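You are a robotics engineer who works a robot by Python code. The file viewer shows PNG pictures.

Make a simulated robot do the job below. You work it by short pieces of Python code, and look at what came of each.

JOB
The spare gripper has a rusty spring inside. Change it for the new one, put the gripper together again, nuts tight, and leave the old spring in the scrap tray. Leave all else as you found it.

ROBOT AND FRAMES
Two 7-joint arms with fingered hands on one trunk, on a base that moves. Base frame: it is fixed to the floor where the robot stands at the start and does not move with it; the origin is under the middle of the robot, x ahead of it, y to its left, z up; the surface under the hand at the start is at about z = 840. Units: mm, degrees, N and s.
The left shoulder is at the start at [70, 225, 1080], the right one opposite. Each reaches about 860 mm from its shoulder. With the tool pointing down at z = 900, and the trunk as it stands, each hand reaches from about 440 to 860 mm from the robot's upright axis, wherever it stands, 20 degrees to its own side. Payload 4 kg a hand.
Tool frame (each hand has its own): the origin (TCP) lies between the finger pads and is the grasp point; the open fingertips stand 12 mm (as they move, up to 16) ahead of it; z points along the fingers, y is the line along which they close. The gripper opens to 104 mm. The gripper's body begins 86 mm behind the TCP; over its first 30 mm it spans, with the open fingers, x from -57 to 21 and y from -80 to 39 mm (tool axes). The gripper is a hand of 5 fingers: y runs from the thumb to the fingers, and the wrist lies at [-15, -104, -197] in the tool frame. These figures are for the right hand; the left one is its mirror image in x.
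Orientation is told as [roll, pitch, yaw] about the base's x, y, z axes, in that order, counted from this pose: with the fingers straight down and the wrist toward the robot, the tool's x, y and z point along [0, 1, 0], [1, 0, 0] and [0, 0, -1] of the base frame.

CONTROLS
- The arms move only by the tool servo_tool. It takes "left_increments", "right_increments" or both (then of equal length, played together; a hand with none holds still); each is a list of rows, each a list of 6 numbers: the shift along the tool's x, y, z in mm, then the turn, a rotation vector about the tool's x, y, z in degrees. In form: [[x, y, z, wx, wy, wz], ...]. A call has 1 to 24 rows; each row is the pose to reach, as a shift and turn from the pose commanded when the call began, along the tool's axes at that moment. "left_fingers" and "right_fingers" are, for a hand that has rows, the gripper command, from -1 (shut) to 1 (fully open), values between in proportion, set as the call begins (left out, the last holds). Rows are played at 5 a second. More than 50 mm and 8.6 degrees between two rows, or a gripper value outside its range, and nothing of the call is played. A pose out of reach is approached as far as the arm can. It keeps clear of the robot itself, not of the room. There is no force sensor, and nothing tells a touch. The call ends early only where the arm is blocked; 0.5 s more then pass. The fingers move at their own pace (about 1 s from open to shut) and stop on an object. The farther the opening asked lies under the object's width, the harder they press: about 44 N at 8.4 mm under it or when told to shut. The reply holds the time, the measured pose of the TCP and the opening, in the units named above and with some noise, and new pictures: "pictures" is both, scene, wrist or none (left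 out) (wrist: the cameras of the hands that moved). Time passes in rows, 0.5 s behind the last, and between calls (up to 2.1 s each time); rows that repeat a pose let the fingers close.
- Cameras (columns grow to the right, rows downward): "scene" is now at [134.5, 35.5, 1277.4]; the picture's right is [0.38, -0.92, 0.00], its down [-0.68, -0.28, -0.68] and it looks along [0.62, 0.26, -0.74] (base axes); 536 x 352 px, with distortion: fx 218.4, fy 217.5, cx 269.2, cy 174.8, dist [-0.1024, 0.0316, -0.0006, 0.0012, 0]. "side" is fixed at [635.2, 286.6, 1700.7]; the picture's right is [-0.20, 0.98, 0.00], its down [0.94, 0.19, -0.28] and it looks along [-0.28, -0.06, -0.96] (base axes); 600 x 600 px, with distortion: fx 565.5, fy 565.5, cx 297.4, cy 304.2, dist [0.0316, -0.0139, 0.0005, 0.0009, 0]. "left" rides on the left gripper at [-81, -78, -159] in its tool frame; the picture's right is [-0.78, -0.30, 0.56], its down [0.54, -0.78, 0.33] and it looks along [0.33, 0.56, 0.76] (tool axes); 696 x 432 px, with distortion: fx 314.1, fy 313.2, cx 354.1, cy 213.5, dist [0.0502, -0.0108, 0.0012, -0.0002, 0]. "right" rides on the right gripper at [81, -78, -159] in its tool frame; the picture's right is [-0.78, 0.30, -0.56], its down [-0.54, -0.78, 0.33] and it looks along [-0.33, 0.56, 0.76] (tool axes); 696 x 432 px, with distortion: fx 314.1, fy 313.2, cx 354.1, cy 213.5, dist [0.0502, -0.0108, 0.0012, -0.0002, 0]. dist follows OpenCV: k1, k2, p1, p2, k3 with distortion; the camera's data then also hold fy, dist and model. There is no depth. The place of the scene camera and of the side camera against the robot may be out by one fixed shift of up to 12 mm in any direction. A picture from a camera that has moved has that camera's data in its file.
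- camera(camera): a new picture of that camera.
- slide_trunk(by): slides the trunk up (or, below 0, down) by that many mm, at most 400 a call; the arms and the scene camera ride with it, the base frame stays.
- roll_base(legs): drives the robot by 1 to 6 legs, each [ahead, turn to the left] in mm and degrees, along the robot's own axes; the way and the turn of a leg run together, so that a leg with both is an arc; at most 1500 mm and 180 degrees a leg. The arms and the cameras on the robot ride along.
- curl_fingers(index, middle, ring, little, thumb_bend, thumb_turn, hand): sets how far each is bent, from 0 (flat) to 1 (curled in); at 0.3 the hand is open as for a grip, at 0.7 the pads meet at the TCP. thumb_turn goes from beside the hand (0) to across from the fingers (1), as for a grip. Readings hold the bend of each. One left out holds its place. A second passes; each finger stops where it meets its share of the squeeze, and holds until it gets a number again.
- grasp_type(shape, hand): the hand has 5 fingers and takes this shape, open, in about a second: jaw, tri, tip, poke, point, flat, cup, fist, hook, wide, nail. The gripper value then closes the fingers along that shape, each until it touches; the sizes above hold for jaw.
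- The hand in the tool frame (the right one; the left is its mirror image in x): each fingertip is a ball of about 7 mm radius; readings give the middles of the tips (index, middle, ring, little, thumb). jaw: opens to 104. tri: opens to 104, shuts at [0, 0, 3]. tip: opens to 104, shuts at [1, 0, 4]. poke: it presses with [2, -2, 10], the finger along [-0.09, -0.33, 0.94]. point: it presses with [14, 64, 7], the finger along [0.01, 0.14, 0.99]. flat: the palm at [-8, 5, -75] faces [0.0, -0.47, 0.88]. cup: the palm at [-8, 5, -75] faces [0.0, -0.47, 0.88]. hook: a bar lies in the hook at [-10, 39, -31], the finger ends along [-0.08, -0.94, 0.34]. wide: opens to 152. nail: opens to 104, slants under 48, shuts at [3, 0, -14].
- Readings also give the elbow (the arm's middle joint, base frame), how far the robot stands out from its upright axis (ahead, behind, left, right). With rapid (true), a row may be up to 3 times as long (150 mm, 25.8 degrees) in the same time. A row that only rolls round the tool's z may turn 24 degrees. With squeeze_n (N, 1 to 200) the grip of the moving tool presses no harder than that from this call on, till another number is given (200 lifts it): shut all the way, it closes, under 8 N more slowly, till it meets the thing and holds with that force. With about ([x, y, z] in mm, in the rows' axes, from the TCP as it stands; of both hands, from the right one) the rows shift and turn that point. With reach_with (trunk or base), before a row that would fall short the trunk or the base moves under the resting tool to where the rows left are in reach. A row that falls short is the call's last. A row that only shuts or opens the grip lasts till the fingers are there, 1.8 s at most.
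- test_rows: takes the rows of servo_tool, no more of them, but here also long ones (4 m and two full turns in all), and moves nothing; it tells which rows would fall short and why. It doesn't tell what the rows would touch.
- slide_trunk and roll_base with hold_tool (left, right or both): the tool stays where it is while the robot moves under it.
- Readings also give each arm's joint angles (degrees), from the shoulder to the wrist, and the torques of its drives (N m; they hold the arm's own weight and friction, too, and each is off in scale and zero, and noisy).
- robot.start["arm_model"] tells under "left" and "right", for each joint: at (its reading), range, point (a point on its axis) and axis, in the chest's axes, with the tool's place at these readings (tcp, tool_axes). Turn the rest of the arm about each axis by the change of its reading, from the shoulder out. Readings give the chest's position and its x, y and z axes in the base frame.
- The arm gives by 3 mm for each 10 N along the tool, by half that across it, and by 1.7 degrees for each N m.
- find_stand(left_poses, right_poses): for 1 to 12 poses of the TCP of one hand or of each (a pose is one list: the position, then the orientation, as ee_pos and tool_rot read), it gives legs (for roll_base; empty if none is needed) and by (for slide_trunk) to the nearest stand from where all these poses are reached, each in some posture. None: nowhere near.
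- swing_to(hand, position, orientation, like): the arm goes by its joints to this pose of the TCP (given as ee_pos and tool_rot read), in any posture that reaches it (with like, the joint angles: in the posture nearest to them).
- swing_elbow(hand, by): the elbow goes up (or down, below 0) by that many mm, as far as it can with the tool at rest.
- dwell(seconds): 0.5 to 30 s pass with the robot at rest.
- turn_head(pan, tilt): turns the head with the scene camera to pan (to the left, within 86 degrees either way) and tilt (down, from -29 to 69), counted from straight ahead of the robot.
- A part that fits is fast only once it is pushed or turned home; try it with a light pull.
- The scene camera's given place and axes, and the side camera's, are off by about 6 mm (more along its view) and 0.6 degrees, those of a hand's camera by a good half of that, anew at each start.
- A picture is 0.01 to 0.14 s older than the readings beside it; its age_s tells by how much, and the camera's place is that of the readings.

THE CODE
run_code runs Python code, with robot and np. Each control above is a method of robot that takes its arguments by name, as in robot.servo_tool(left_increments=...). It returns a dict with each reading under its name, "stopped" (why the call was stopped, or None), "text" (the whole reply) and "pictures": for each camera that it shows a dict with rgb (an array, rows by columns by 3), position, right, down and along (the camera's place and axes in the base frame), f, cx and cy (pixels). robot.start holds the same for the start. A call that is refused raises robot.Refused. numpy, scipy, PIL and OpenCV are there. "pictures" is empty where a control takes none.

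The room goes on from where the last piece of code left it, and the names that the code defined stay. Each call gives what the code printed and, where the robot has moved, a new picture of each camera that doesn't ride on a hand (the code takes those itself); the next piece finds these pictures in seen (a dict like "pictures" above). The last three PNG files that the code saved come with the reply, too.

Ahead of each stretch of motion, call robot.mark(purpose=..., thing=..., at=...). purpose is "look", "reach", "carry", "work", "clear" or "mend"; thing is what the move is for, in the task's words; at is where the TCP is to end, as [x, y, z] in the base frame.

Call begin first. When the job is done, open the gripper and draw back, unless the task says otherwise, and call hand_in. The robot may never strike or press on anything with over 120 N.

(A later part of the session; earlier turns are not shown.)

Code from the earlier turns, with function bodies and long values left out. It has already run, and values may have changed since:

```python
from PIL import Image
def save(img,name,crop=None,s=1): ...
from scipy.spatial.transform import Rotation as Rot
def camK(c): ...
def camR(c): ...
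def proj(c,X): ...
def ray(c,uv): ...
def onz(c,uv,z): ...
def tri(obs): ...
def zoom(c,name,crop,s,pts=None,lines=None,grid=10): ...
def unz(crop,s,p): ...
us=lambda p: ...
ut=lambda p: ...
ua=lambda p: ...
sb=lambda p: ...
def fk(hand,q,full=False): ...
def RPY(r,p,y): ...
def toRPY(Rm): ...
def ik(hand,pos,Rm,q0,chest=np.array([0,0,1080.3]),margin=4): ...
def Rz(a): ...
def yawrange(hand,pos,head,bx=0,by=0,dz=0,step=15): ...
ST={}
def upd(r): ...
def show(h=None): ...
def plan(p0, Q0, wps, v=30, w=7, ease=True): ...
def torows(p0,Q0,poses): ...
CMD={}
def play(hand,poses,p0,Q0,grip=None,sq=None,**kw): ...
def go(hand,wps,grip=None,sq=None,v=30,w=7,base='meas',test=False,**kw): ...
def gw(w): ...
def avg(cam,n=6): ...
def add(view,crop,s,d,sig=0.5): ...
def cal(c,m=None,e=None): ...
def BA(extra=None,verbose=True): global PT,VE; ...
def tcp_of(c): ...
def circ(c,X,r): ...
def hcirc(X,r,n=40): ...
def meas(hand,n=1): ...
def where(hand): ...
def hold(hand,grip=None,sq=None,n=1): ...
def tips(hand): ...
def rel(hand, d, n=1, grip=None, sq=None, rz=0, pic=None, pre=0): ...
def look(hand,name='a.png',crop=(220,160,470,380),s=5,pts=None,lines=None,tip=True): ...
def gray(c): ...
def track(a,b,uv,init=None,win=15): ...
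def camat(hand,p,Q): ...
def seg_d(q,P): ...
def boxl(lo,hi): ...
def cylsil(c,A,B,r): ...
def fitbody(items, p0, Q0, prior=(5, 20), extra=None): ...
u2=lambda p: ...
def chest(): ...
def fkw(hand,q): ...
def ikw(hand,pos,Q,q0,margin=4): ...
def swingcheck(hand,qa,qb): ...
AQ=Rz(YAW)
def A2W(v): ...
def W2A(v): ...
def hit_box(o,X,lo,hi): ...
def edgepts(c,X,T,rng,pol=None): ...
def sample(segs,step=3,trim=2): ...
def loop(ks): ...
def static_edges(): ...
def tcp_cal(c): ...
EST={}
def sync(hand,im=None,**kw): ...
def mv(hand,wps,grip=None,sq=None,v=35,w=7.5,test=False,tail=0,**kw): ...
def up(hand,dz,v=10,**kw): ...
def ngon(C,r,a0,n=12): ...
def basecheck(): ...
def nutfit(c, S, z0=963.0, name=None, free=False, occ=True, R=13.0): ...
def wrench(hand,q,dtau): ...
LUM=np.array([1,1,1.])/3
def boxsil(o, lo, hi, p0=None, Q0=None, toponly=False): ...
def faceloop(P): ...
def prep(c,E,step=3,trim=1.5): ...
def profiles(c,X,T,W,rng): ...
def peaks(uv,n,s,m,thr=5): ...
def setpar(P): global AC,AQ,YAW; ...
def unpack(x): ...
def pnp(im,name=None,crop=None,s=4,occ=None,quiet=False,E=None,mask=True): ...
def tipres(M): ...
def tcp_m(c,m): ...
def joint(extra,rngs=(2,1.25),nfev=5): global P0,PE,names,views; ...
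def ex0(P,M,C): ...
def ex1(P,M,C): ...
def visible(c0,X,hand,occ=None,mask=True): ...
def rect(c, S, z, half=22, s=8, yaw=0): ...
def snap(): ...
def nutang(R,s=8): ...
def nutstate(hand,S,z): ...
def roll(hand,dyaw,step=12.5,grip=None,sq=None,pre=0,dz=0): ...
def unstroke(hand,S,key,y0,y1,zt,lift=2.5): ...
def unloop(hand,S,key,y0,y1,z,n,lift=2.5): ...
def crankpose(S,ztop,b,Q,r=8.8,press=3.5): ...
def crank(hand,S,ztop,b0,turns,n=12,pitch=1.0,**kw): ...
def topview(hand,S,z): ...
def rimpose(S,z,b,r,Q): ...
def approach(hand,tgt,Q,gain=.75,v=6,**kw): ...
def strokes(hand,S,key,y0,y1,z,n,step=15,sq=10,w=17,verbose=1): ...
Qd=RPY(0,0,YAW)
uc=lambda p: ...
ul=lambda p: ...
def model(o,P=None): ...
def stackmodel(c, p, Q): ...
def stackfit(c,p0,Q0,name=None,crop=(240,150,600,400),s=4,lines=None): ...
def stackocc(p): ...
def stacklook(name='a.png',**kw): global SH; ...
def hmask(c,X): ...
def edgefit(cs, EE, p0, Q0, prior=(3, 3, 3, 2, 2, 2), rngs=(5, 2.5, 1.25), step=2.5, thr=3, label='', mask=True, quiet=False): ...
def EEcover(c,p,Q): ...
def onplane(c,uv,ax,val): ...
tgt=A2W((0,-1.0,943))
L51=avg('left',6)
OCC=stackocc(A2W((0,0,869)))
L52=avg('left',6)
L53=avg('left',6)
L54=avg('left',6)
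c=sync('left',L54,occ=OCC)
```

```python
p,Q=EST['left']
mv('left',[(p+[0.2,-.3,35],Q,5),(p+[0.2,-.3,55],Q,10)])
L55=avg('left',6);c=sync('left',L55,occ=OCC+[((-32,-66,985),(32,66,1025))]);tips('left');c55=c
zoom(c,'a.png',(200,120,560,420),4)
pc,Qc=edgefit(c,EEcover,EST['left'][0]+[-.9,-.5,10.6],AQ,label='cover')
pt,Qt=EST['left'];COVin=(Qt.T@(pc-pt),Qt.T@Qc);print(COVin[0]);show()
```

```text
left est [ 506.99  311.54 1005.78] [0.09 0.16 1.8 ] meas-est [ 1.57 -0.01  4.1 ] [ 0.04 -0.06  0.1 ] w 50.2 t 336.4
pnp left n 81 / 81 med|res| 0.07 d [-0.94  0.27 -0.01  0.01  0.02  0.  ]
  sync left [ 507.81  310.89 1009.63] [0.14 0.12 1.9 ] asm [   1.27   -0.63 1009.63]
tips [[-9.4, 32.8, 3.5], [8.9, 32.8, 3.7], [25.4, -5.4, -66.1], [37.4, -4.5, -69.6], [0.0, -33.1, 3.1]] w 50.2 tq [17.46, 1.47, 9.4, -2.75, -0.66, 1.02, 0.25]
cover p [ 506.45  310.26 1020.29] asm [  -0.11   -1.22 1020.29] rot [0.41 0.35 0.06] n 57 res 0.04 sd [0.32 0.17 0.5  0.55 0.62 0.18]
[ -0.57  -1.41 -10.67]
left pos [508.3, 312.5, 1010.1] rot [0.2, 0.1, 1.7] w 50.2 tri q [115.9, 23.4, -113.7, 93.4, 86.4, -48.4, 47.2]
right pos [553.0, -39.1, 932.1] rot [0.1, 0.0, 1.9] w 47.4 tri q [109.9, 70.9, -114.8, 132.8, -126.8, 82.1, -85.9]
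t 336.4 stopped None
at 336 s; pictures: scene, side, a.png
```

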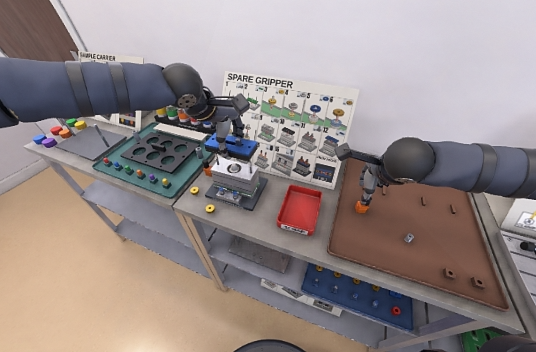

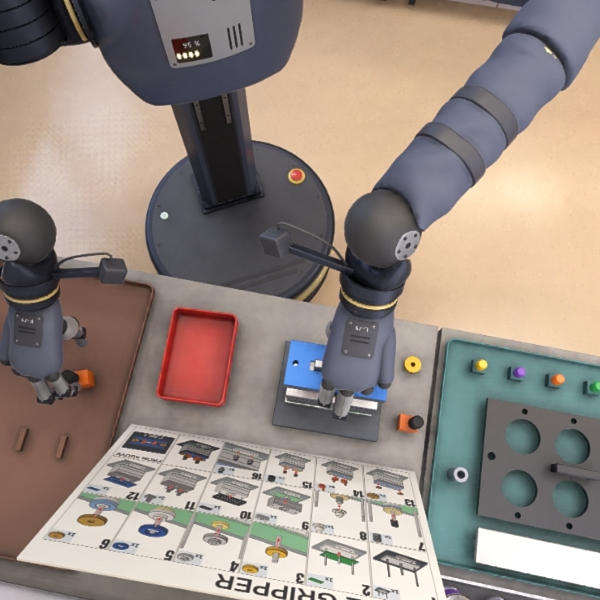

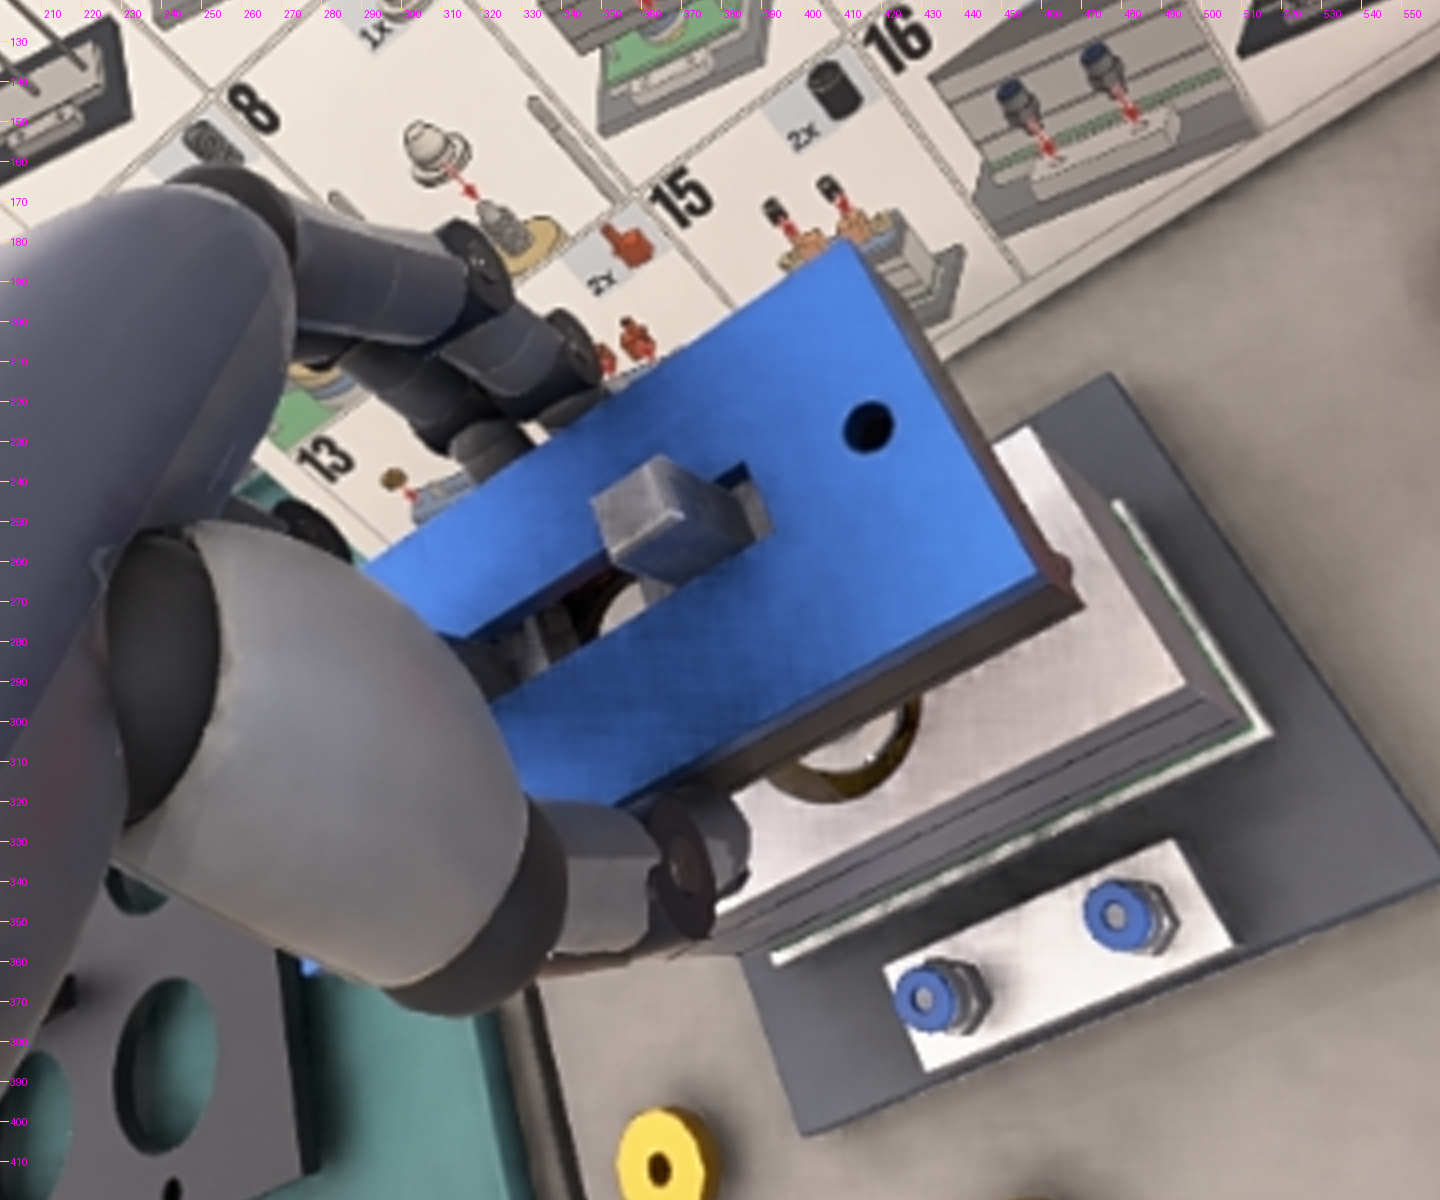

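```python
def qpath(hand,wps,v=35):
    p0,Q0=EST[hand];q=np.array(ST[hand+'_joint angles'],float)
    for i,(p,Q) in enumerate(plan(p0,Q0,wps,v,7.5)):
        r=ikw(hand,p,Q,q);q=np.array(r[0] if isinstance(r,tuple) else r)
    print(hand,'end q',q.round(0),'pts',[np.round(x) for x in fkw(hand,q)[2][3:6]]);return q
EST['right']=meas('right');print(EST['right'][0],toRPY(EST['right'][1]))
WL=[(np.array([445,520,1012.]),RPY(0,0,2),20)]
qpath('left',WL);mv('left',WL,test=True)
WR=[(np.array([540,-20,975.]),Qd),(np.array([510,200,1015.]),Qd),(A2W((0,0,1000)),Qd),(A2W((0,0,922)),Qd),(A2W((0,0,1040)),Qd),(np.array([510,0,1040.]),Qd),(np.array([480,-60,900.]),Qd)]
for k in (3,4,5,7): qpath('right',WR[:k])
mv('right',WR[:5],test=True,v=45)
R50b=avg('right',6);Image.fromarray(R50b['rgb']).resize((1392,864),Image.BICUBIC).save('a.png')
```

```text
[551.4  -39.6  933.94] [ 0.12 -0.08  1.86]
left end q [ 112.   47. -112.   85.  100.  -49.    9.] pts [array([  30.,  539., 1226.]), array([ 131.,  550., 1224.]), array([ 340.,  531., 1209.])]
11 every row is in reach
left fingertips at the last pose, as now bent (base frame): [[478.0, 513.0, 1007.0], [477.0, 531.0, 1007.0], [439.0, 546.0, 1076.0], [438.0, 558.0, 1081.0], [412.0, 520.0, 1007.0]]
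right end q [ 107.    5. -102.   81. -108.   90.  -77.] pts [array([ 454.,  -12., 1233.]), array([ 450.,   89., 1225.]), array([ 403.,  293., 1197.])]
right end q [ 100.    4. -107.   82. -114.   86.  -71.] pts [array([ 459.,   -4., 1193.]), array([ 454.,   95., 1172.]), array([ 403.,  293., 1119.])]
right end q [ 110.    5. -100.   80. -105.   93.  -80.] pts [array([ 448.,  -14., 1251.]), array([ 446.,   87., 1252.]), array([ 403.,  293., 1237.])]
right end q [  79.   73.  -87.  140. -130.   92.  -85.] pts [array([ 424., -374., 1120.]), array([ 432., -273., 1112.]), array([ 408.,  -64., 1103.])]
16 right hand would fall short: row 10, 11, 12, 13, 14, 15, 16 (row 10: the arm would meet the other arm; short by 7.0 mm and 0.0 degrees; the last pose is in reach with the trunk moved by -150.0 mm; with reach_with the robot looks for a place from which the rows are in reach)
right fingertips at the last pose, as now bent (base frame): [[536.0, 318.0, 1034.0], [537.0, 300.0, 1034.0], [500.0, 283.0, 1093.0], [499.0, 271.0, 1100.0], [474.0, 308.0, 1035.0]]
at 336 s; pictures: scene, side, a.png
```

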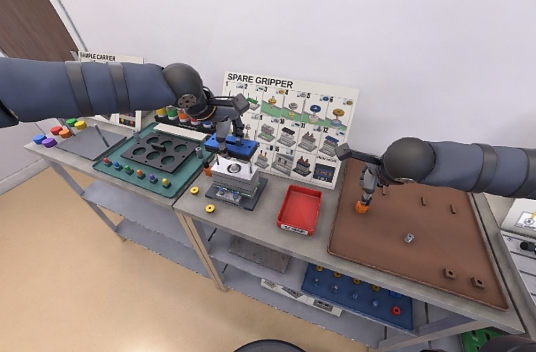

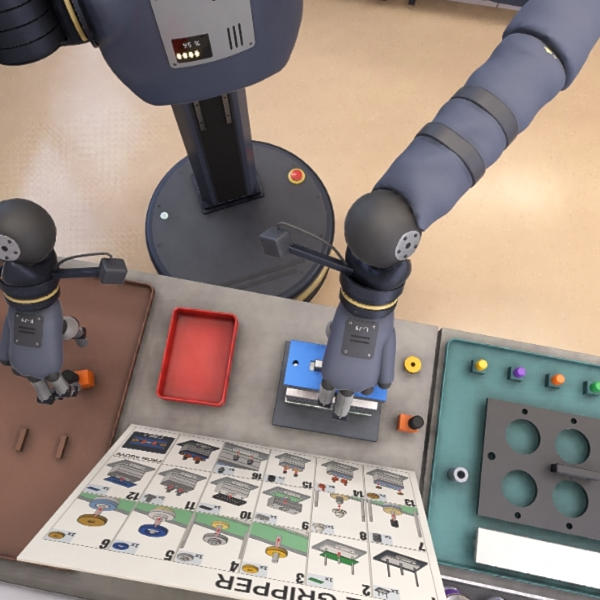

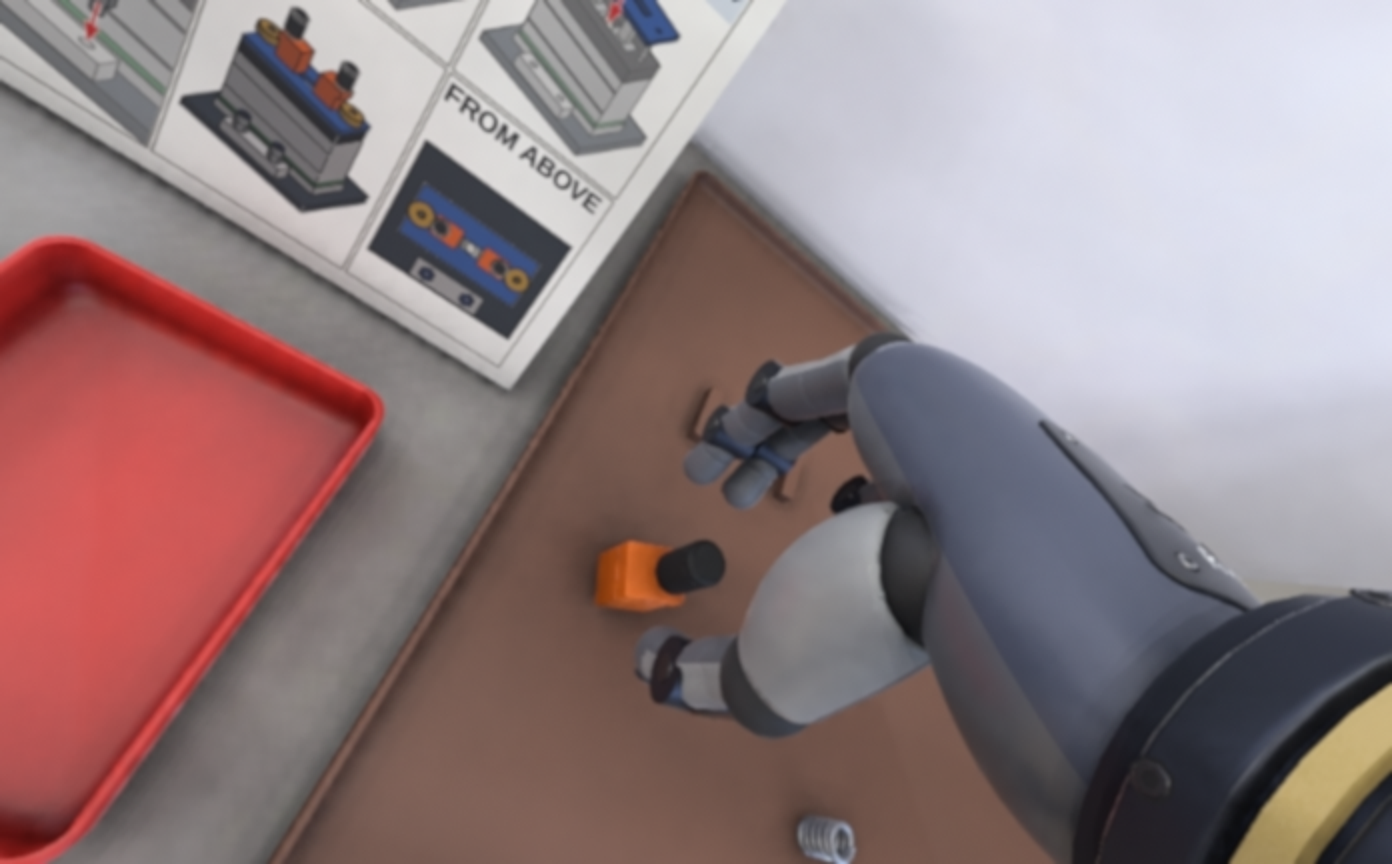

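```python
def mv2(wl,wr,gl=None,gr=None,test=False,v=35,w=7.5,**kw):
    P={h:plan(*EST[h],wp,v,w) for h,wp in(('left',wl),('right',wr))};n=max(len(x) for x in P.values())
    a={}
    for h in P: P[h]+=[P[h][-1]]*(n-len(P[h]));a[h+'_increments']=torows(*EST[h],P[h])
    if test: r=robot.test_rows(**a);print(n,r['text']);return
    if gl is not None: a['left_fingers']=float(gl)
    if gr is not None: a['right_fingers']=float(gr)
    r=upd(robot.servo_tool(**a,**kw))
    if r['stopped']: print('STOPPED',r['stopped'])
    for h in P:
        EST[h]=CMD[h]=P[h][-1];pm,Qm=meas(h);print(h,'est',EST[h][0],toRPY(EST[h][1]),'meas-est',(pm+np.array(ST[h+'_ee_pos']))/2-EST[h][0],toRPY(Qm)-toRPY(EST[h][1]),'w',ST[h+'_grip_width'],'t',ST['time_s'])
pl=EST['left'][0];PW=np.array([445,535,1012.]);QW=RPY(0,0,-20)
def ease(p0,Q0,p1,Q1,n):
    s=(1-np.cos(np.pi*np.arange(1,n+1)/n))/2;rv=Rot.from_matrix(Q0.T@Q1).as_rotvec()
    return [(p0+(np.array(p1)-p0)*k,Q0@Rot.from_rotvec(rv*k).as_matrix(),50) for k in s]
WL=ease(*EST['left'],PW,QW,12)
WR=[(np.array([548,-30,965.]),Qd,17),(np.array([535,40,1005.]),Qd,28),(np.array([512,240,1012.]),Qd,30),(A2W((0,-12,1008)),Qd,30),(A2W((0,0,1000)),Qd,15)]
qpath('left',WL);mv2(WL,WR,test=True)
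```

```text
left end q [ 104.   46. -101.   72.  116.  -59.  -29.] pts [array([  45.,  542., 1195.]), array([ 142.,  569., 1202.]), array([ 352.,  585., 1209.])]
15 every row is in reach
left fingertips at the last pose, as now bent (base frame): [[473.0, 516.0, 1007.0], [479.0, 533.0, 1007.0], [448.0, 561.0, 1076.0], [453.0, 573.0, 1081.0], [414.0, 547.0, 1008.0]]
right fingertips at the last pose, as now bent (base frame): [[536.0, 318.0, 994.0], [537.0, 300.0, 994.0], [500.0, 283.0, 1053.0], [499.0, 271.0, 1060.0], [474.0, 308.0, 995.0]]
at 336 s; pictures: scene, side
```

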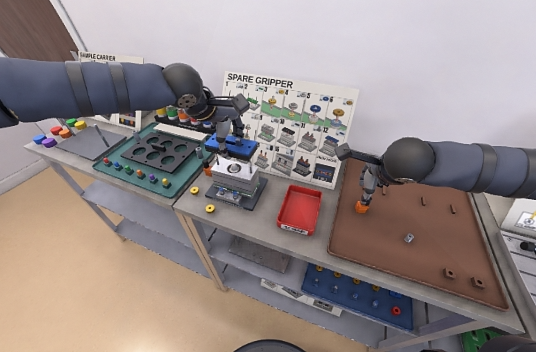

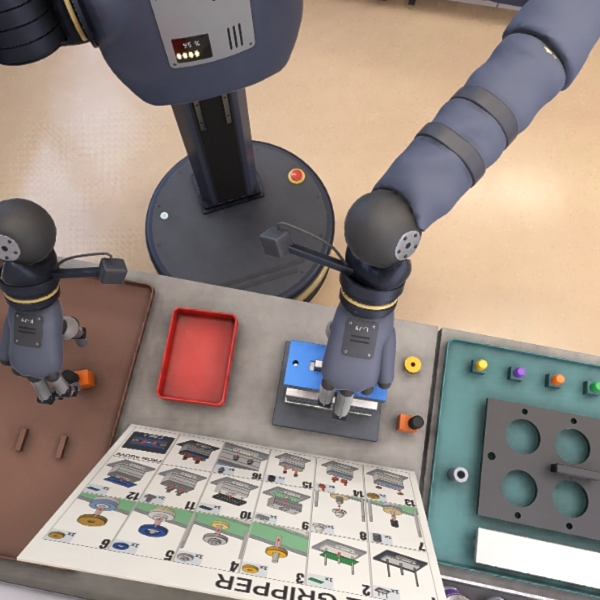

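```python
robot.mark(purpose='reach',thing='housing (the left hand holds the plates aside)',at=[float(v) for v in A2W((0,0,921))])
mv2(WL,WR,gr=gw(80))
OCC=[((-31,-65,868),(31,65,931))]
R56=avg('right',8);c=sync('right',R56,occ=OCC);tips('right');cR56=c
zoom(c,'a.png',(130,150,430,420),5)
L56=avg('left',8);Image.fromarray(L56['rgb']).resize((1392,864),Image.BICUBIC).save('b.png');show()
```

```text
left est [ 445.  535. 1012.] [ -0.   0. -20.] meas-est [-0.7   1.45 -0.68] [-0.01 -0.05  0.17] w 49.4 t 340.0
right est [ 506.51  311.48 1000.  ] [0.   0.   2.03] meas-est [ 0.25 -5.53 -3.37] [-0.03 -0.09  0.2 ] w 81.4 t 340.0
pnp right n 77 / 80 med|res| 0.17 d [-0.07 -0.57 -0.13 -0.01 -0.   -0.01]
  sync right [506.27 305.81 996.85] [-0.04 -0.1   2.22] asm [ -0.45  -5.66 996.85]
tips [[9.5, 47.1, 4.1], [-9.4, 46.7, 4.3], [-25.1, -6.8, -54.8], [-37.2, -7.9, -62.5], [-0.1, -48.1, 3.6]] w 81.4 tq [16.78, 0.33, 5.44, -3.07, -1.0, 0.16, 0.48]
left pos [444.5, 536.6, 1011.9] rot [0.1, -0.1, -19.9] w 49.4 tri q [104.6, 45.8, -102.4, 72.1, 117.3, -58.0, -29.2]
right pos [507.2, 305.5, 996.3] rot [-0.1, 0.0, 2.2] w 81.4 tri q [106.6, 6.3, -102.3, 83.1, -108.4, 90.4, -76.2]
t 340.0 stopped None
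at 340 s; pictures: scene, side, a.png, b.png
```

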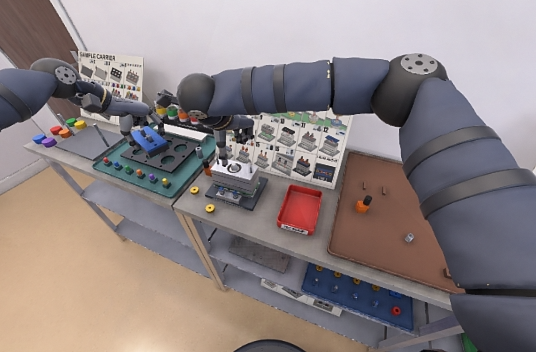

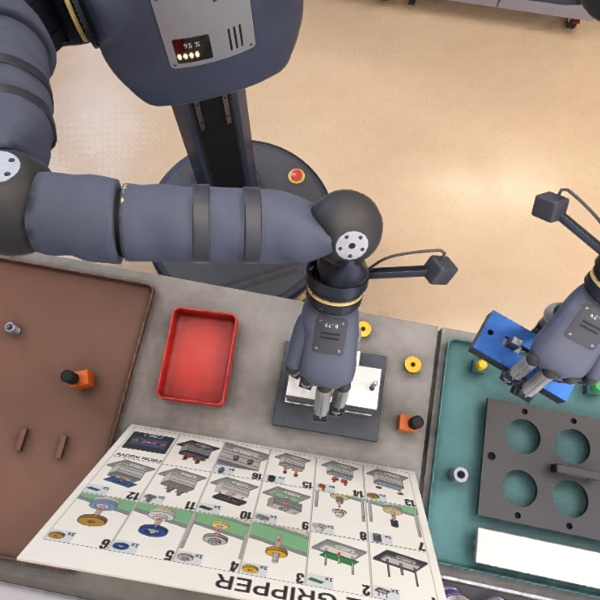

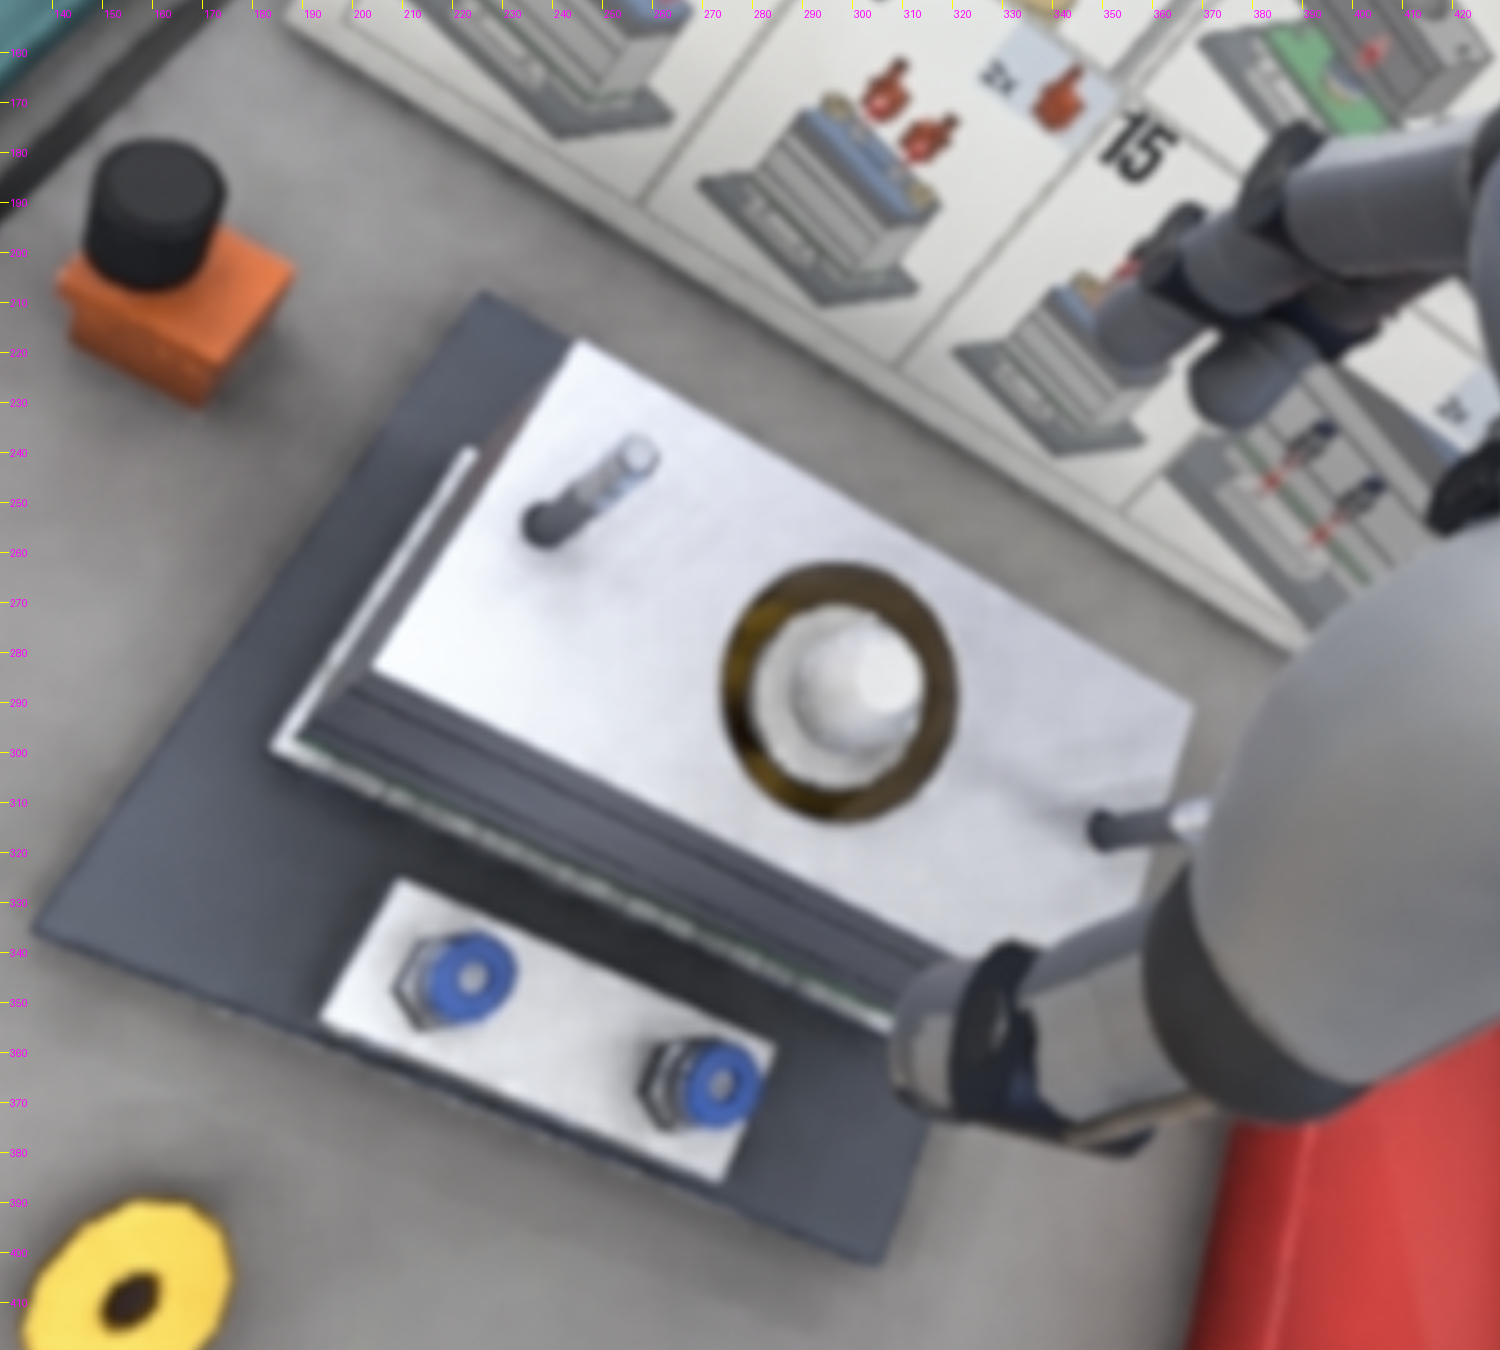

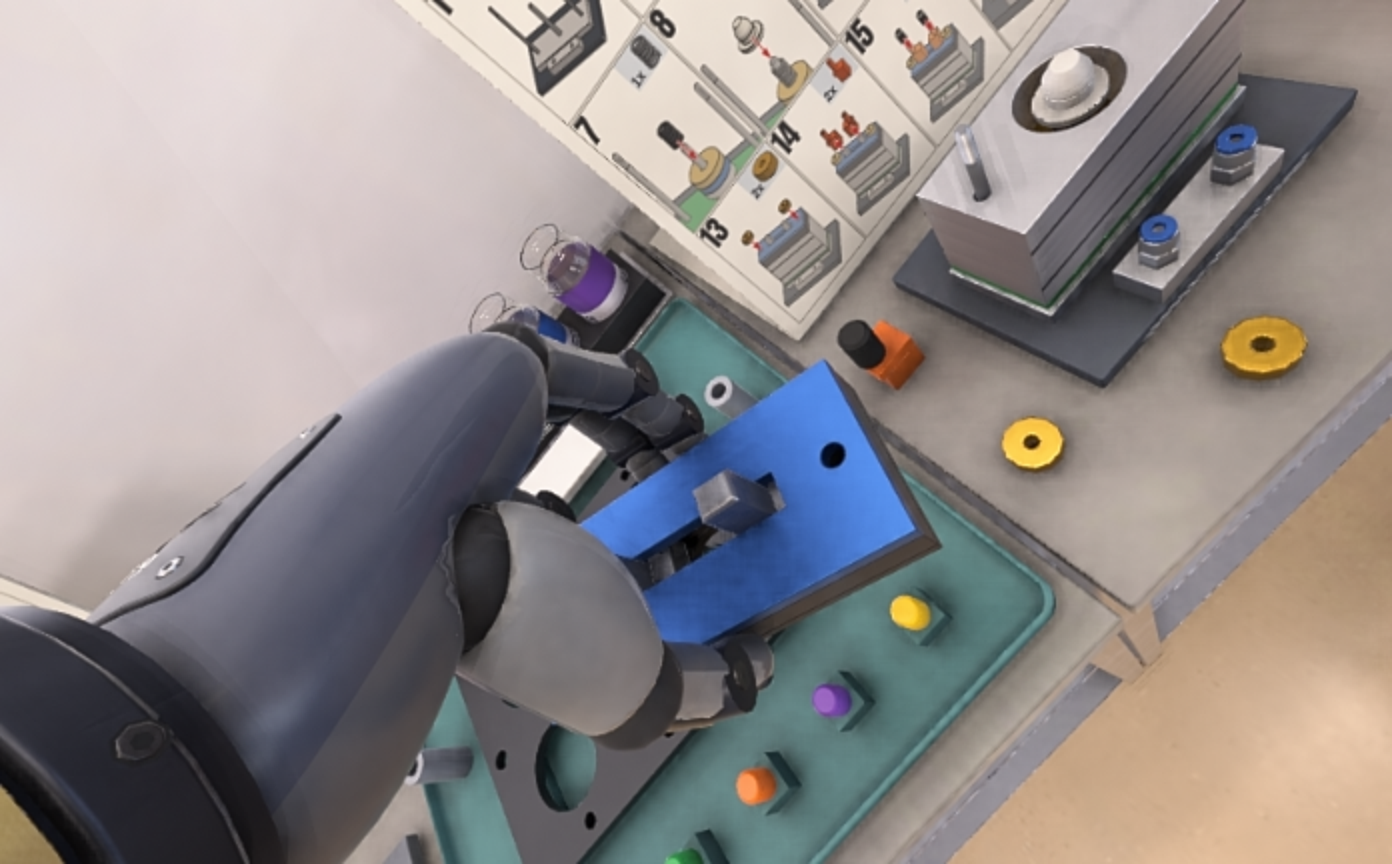

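```python
t=A2W((0,0,945));approach('right',t,Qd,gain=.8,v=18,grip=gw(72))
R57=avg('right',6);c=sync('right',R57,occ=OCC)
approach('right',A2W((0,0,922.5)),Qd,v=8)
R58=avg('right',6);c=sync('right',R58,occ=OCC);tips('right');cR58=c
zoom(c,'a.png',(150,100,480,400),4)
L58=avg('left',8);zoom(L58,'b.png',(430,0,690,200),5)
```

```text
right est [506.47 310.35 945.  ] [-0.    0.    2.03] meas-est [-1.88  0.15  1.56] [-0.12  0.03 -0.34] w 73.8 t 341.8
pnp right n 72 / 78 med|res| 0.12 d [ 0.47 -0.7   0.44 -0.01 -0.02 -0.  ]
  sync right [504.89 310.36 947.41] [-0.14  0.01  1.69] asm [ -1.66  -1.06 947.41]
right est [506.11 311.2  922.5 ] [0.   0.   2.03] meas-est [0.79 3.34 0.43] [-0.16  0.12  0.23] w 73.8 t 343.1
pnp right n 70 / 74 med|res| 0.16 d [ 0.73 -1.11  0.5  -0.01 -0.02  0.  ]
  sync right [506.61 313.73 923.81] [-0.18  0.1   2.26] asm [  0.17   2.25 923.81]
tips [[8.1, 43.4, 4.3], [-9.3, 42.9, 4.2], [-25.1, -6.8, -54.8], [-36.2, -8.0, -61.5], [0.2, -42.7, 2.4]] w 73.8 tq [17.03, 0.22, 5.28, -2.43, -0.86, 0.29, 0.49]
at 343 s; pictures: scene, side, a.png, b.png
```

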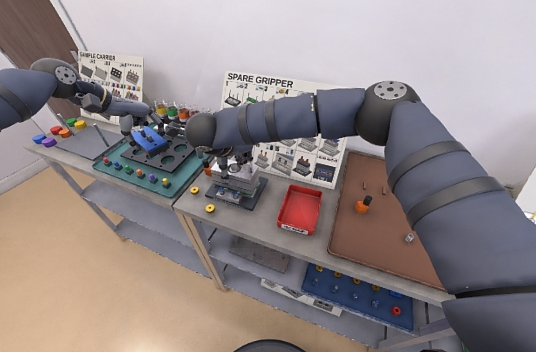

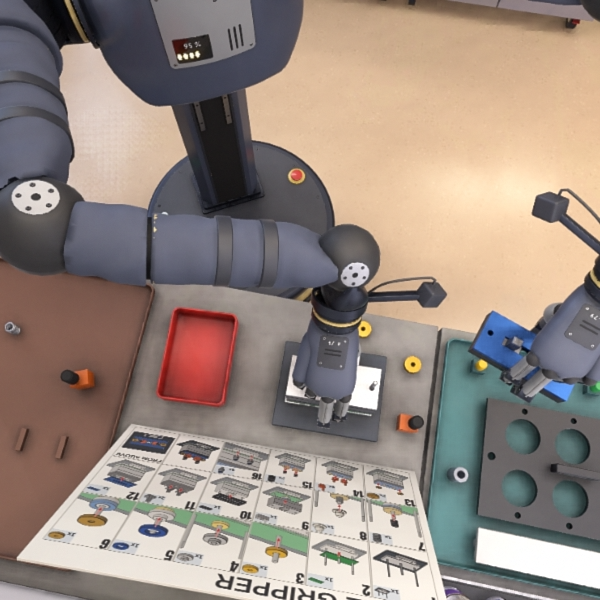

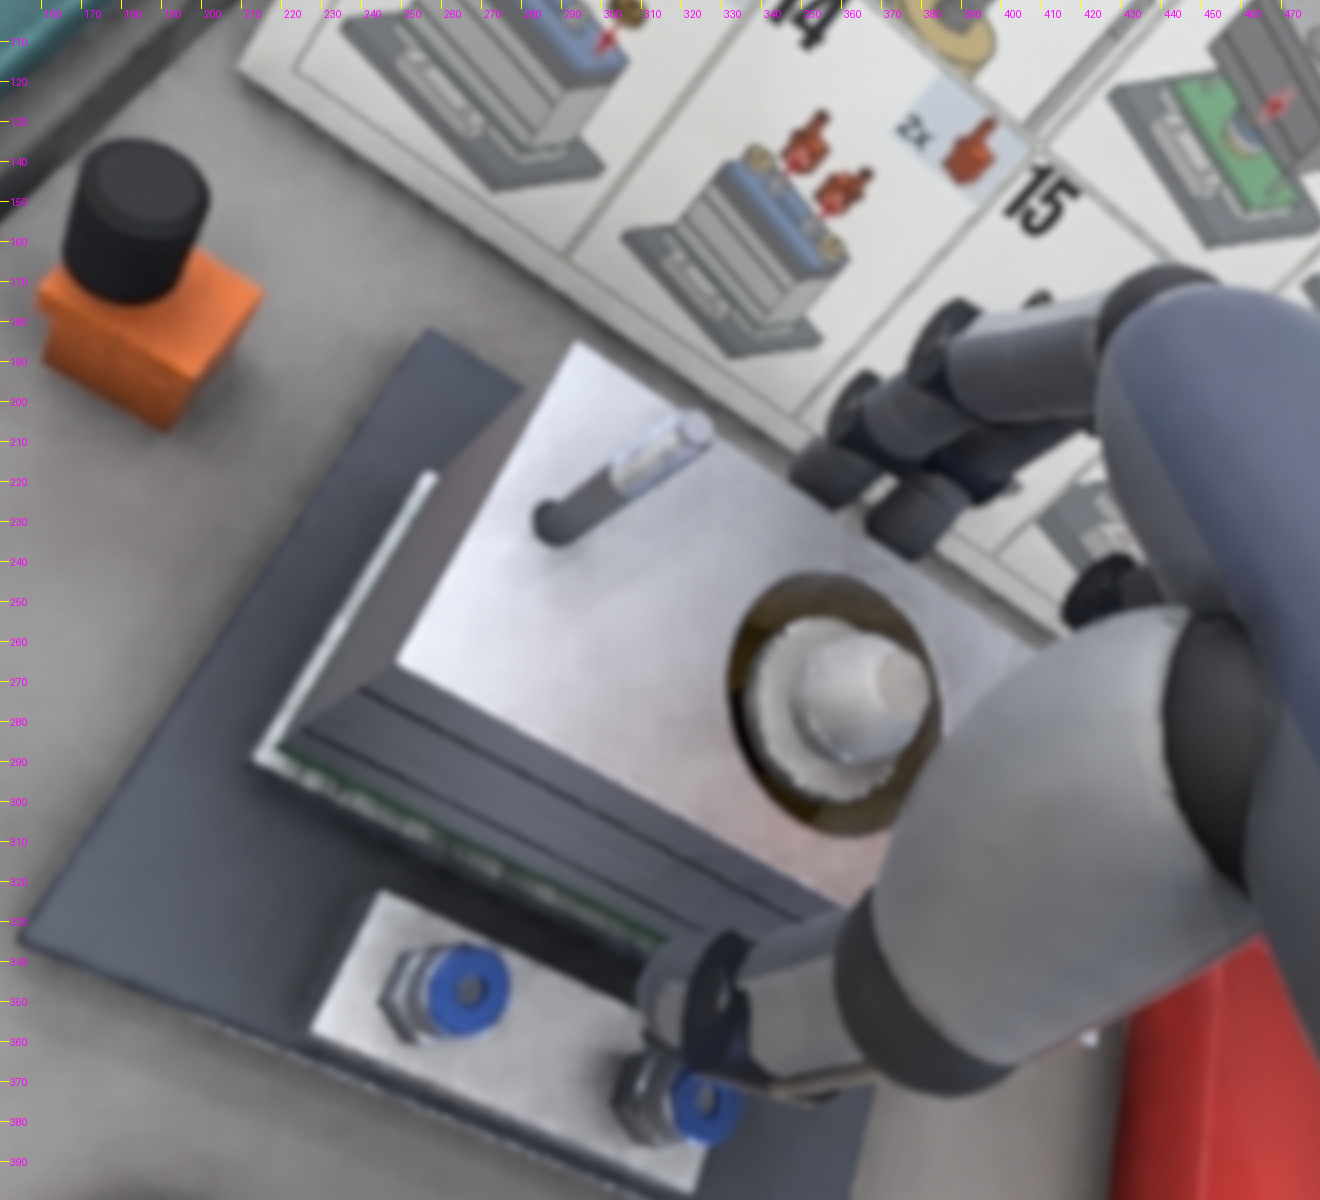

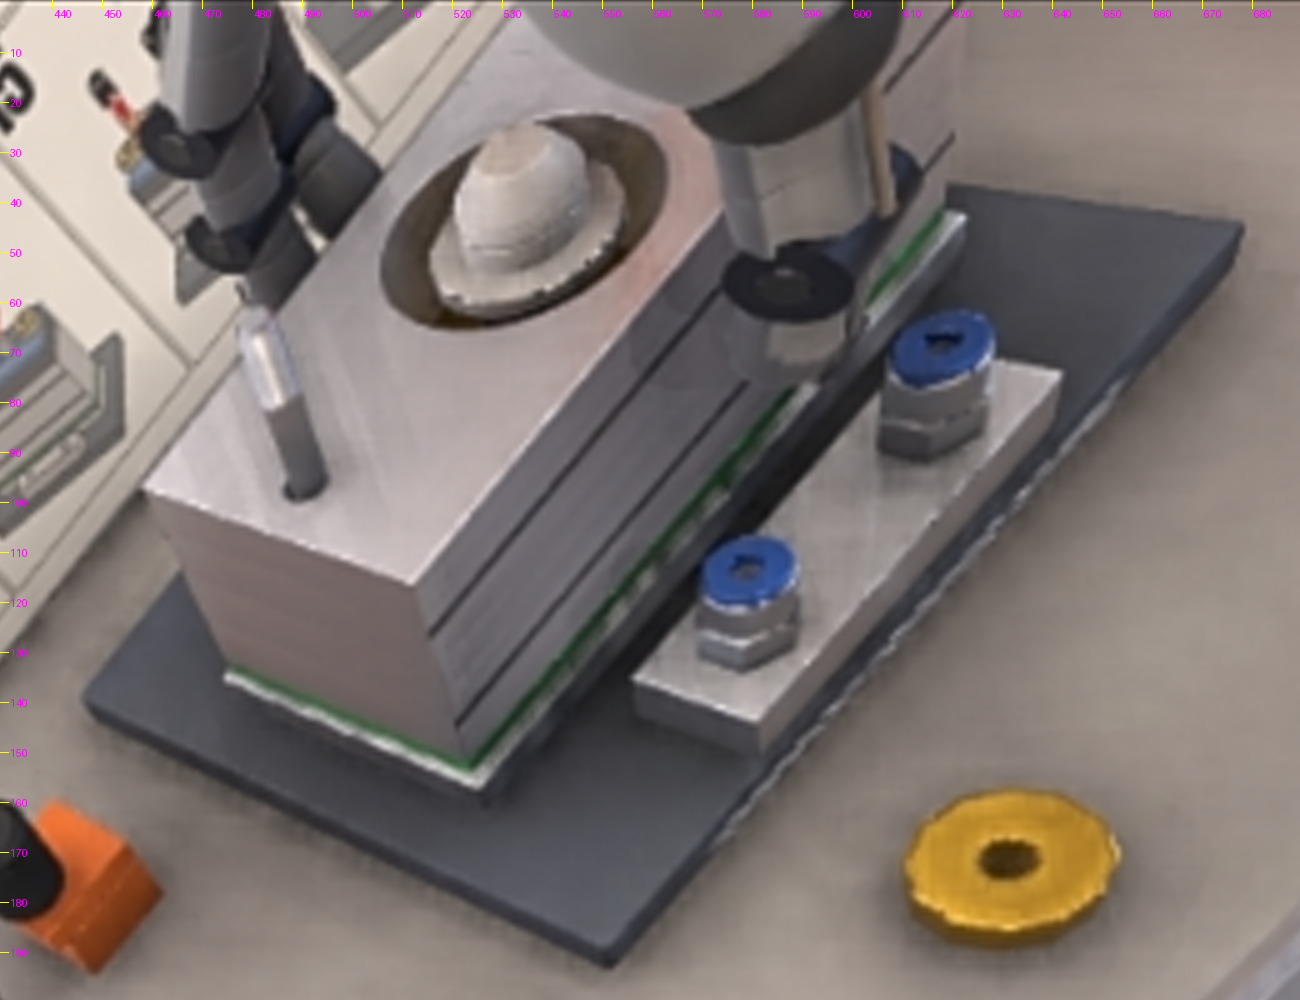

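```python
def EEhous(c,p,Q):
    # p: middle of the housing's top face
    W=lambda v:p+Q@np.array(v,float)
    E=[(*e,LUM) for e in faceloop([W((-28,62,0)),W((-28,-62,0)),W((28,-62,0)),W((28,62,0))])]
    return E
ph0,Qh0=edgefit(cR58,EEhous,A2W((0,0,930.2)),AQ,label='housing at rest')
p,Q=EST['right']
mv('right',[(p+[0,-.8,-1.5],Qd,2),(p+[0,-.8,-1.5],Qd,2)],grip=gw(38),sq=24,tail=1)
R59=avg('right',6);c=sync('right',R59,occ=OCC);tips('right');q0r=np.array(ST['right_joint angles']);tq0r=np.array(ST['right_joint torques']);P_h0=EST['right']
ph,Qh=edgefit(c,EEhous,A2W((0,0,930.2)),AQ,label='housing gripped')
robot.mark(purpose='carry',thing='housing',at=[470,-75,897])
up('right',16,4)
R60=avg('right',6);c=sync('right',R60,occ=[((-31,-65,868),(31,65,947))]);tips('right');cR60=c
ph,Qh=edgefit(c,EEhous,A2W((0,0,930.2))+EST['right'][0]-P_h0[0],AQ,label='housing',rngs=(8,5,2.5,1.25))
print(wrench('right',ST['right_joint angles'],np.array(ST['right_joint torques'])-tq0r))
zoom(c,'a.png',(150,100,480,400),4,lines=[np.array(e[:2]) for e in EEhous(c,ph,Qh)])
L60=avg('left',8);zoom(L60,'b.png',(430,0,690,200),5);tips('left')
```

```text
housing at rest p [506.52 312.26 931.08] asm [  0.03   0.78 931.08] rot [0.21 0.58 0.04] n 51 res 0.03 sd [0.43 0.18 0.6  0.54 0.71 0.2 ]
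right est [506.61 312.93 922.31] [0.   0.   2.03] meas-est [-0.13  0.74 -1.02] [ 0.37 -0.22  0.21] w 48.2 t 344.2
pnp right n 71 / 75 med|res| 0.16 d [-0.76 -0.21  0.02  0.    0.   -0.01]
  sync right [506.49 313.13 921.89] [ 0.37 -0.22  2.23] asm [  0.03   1.65 921.89]
tips [[8.2, 31.8, 3.8], [-8.3, 31.7, 3.2], [-24.2, -7.1, -58.0], [-36.2, -8.0, -65.1], [1.3, -30.9, 3.9]] w 48.2 tq [17.48, -1.09, 5.82, -2.32, -0.72, 0.2, 0.52]
housing gripped p [506.02 311.92 930.54] asm [ -0.48   0.46 930.54] rot [ 0.14  0.32 -0.14] n 51 res 0.04 sd [0.33 0.16 0.51 0.5  0.65 0.18]
right est [506.49 313.13 937.89] [ 0.37 -0.22  2.23] meas-est [ 1.63 -0.68 -1.01] [ 0.02  0.27 -0.26] w 42.9 t 345.5
pnp right n 77 / 80 med|res| 0.18 d [-0.25  0.42 -0.57  0.01 -0.   -0.01]
  sync right [507.78 312.46 936.98] [0.41 0.05 1.96] asm [  1.3    0.93 936.98]
tips [[8.7, 30.9, 3.9], [-8.0, 30.6, 4.0], [-25.3, -5.0, -65.1], [-35.4, -6.2, -70.5], [0.5, -31.9, 2.7]] w 42.9 tq [22.16, -0.08, 7.77, -4.37, -1.69, 0.54, 0.53]
housing p [506.27 311.35 944.21] asm [ -0.25  -0.12 944.21] rot [ 0.38  1.5  -0.33] n 54 res 0.06 sd [0.34 0.17 0.53 0.5  0.63 0.18]
[ 1.69 -0.45  8.14 -0.04  0.08  0.05]
tips [[-9.3, 31.0, 3.6], [8.6, 31.7, 4.0], [25.0, -3.8, -66.1], [36.9, -5.3, -70.7], [-0.3, -32.0, 2.5]] w 46.4 tq [17.34, -1.6, 9.74, -0.77, 0.52, 1.13, 0.2]
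at 346 s; pictures: scene, side, a.png, b.png
```

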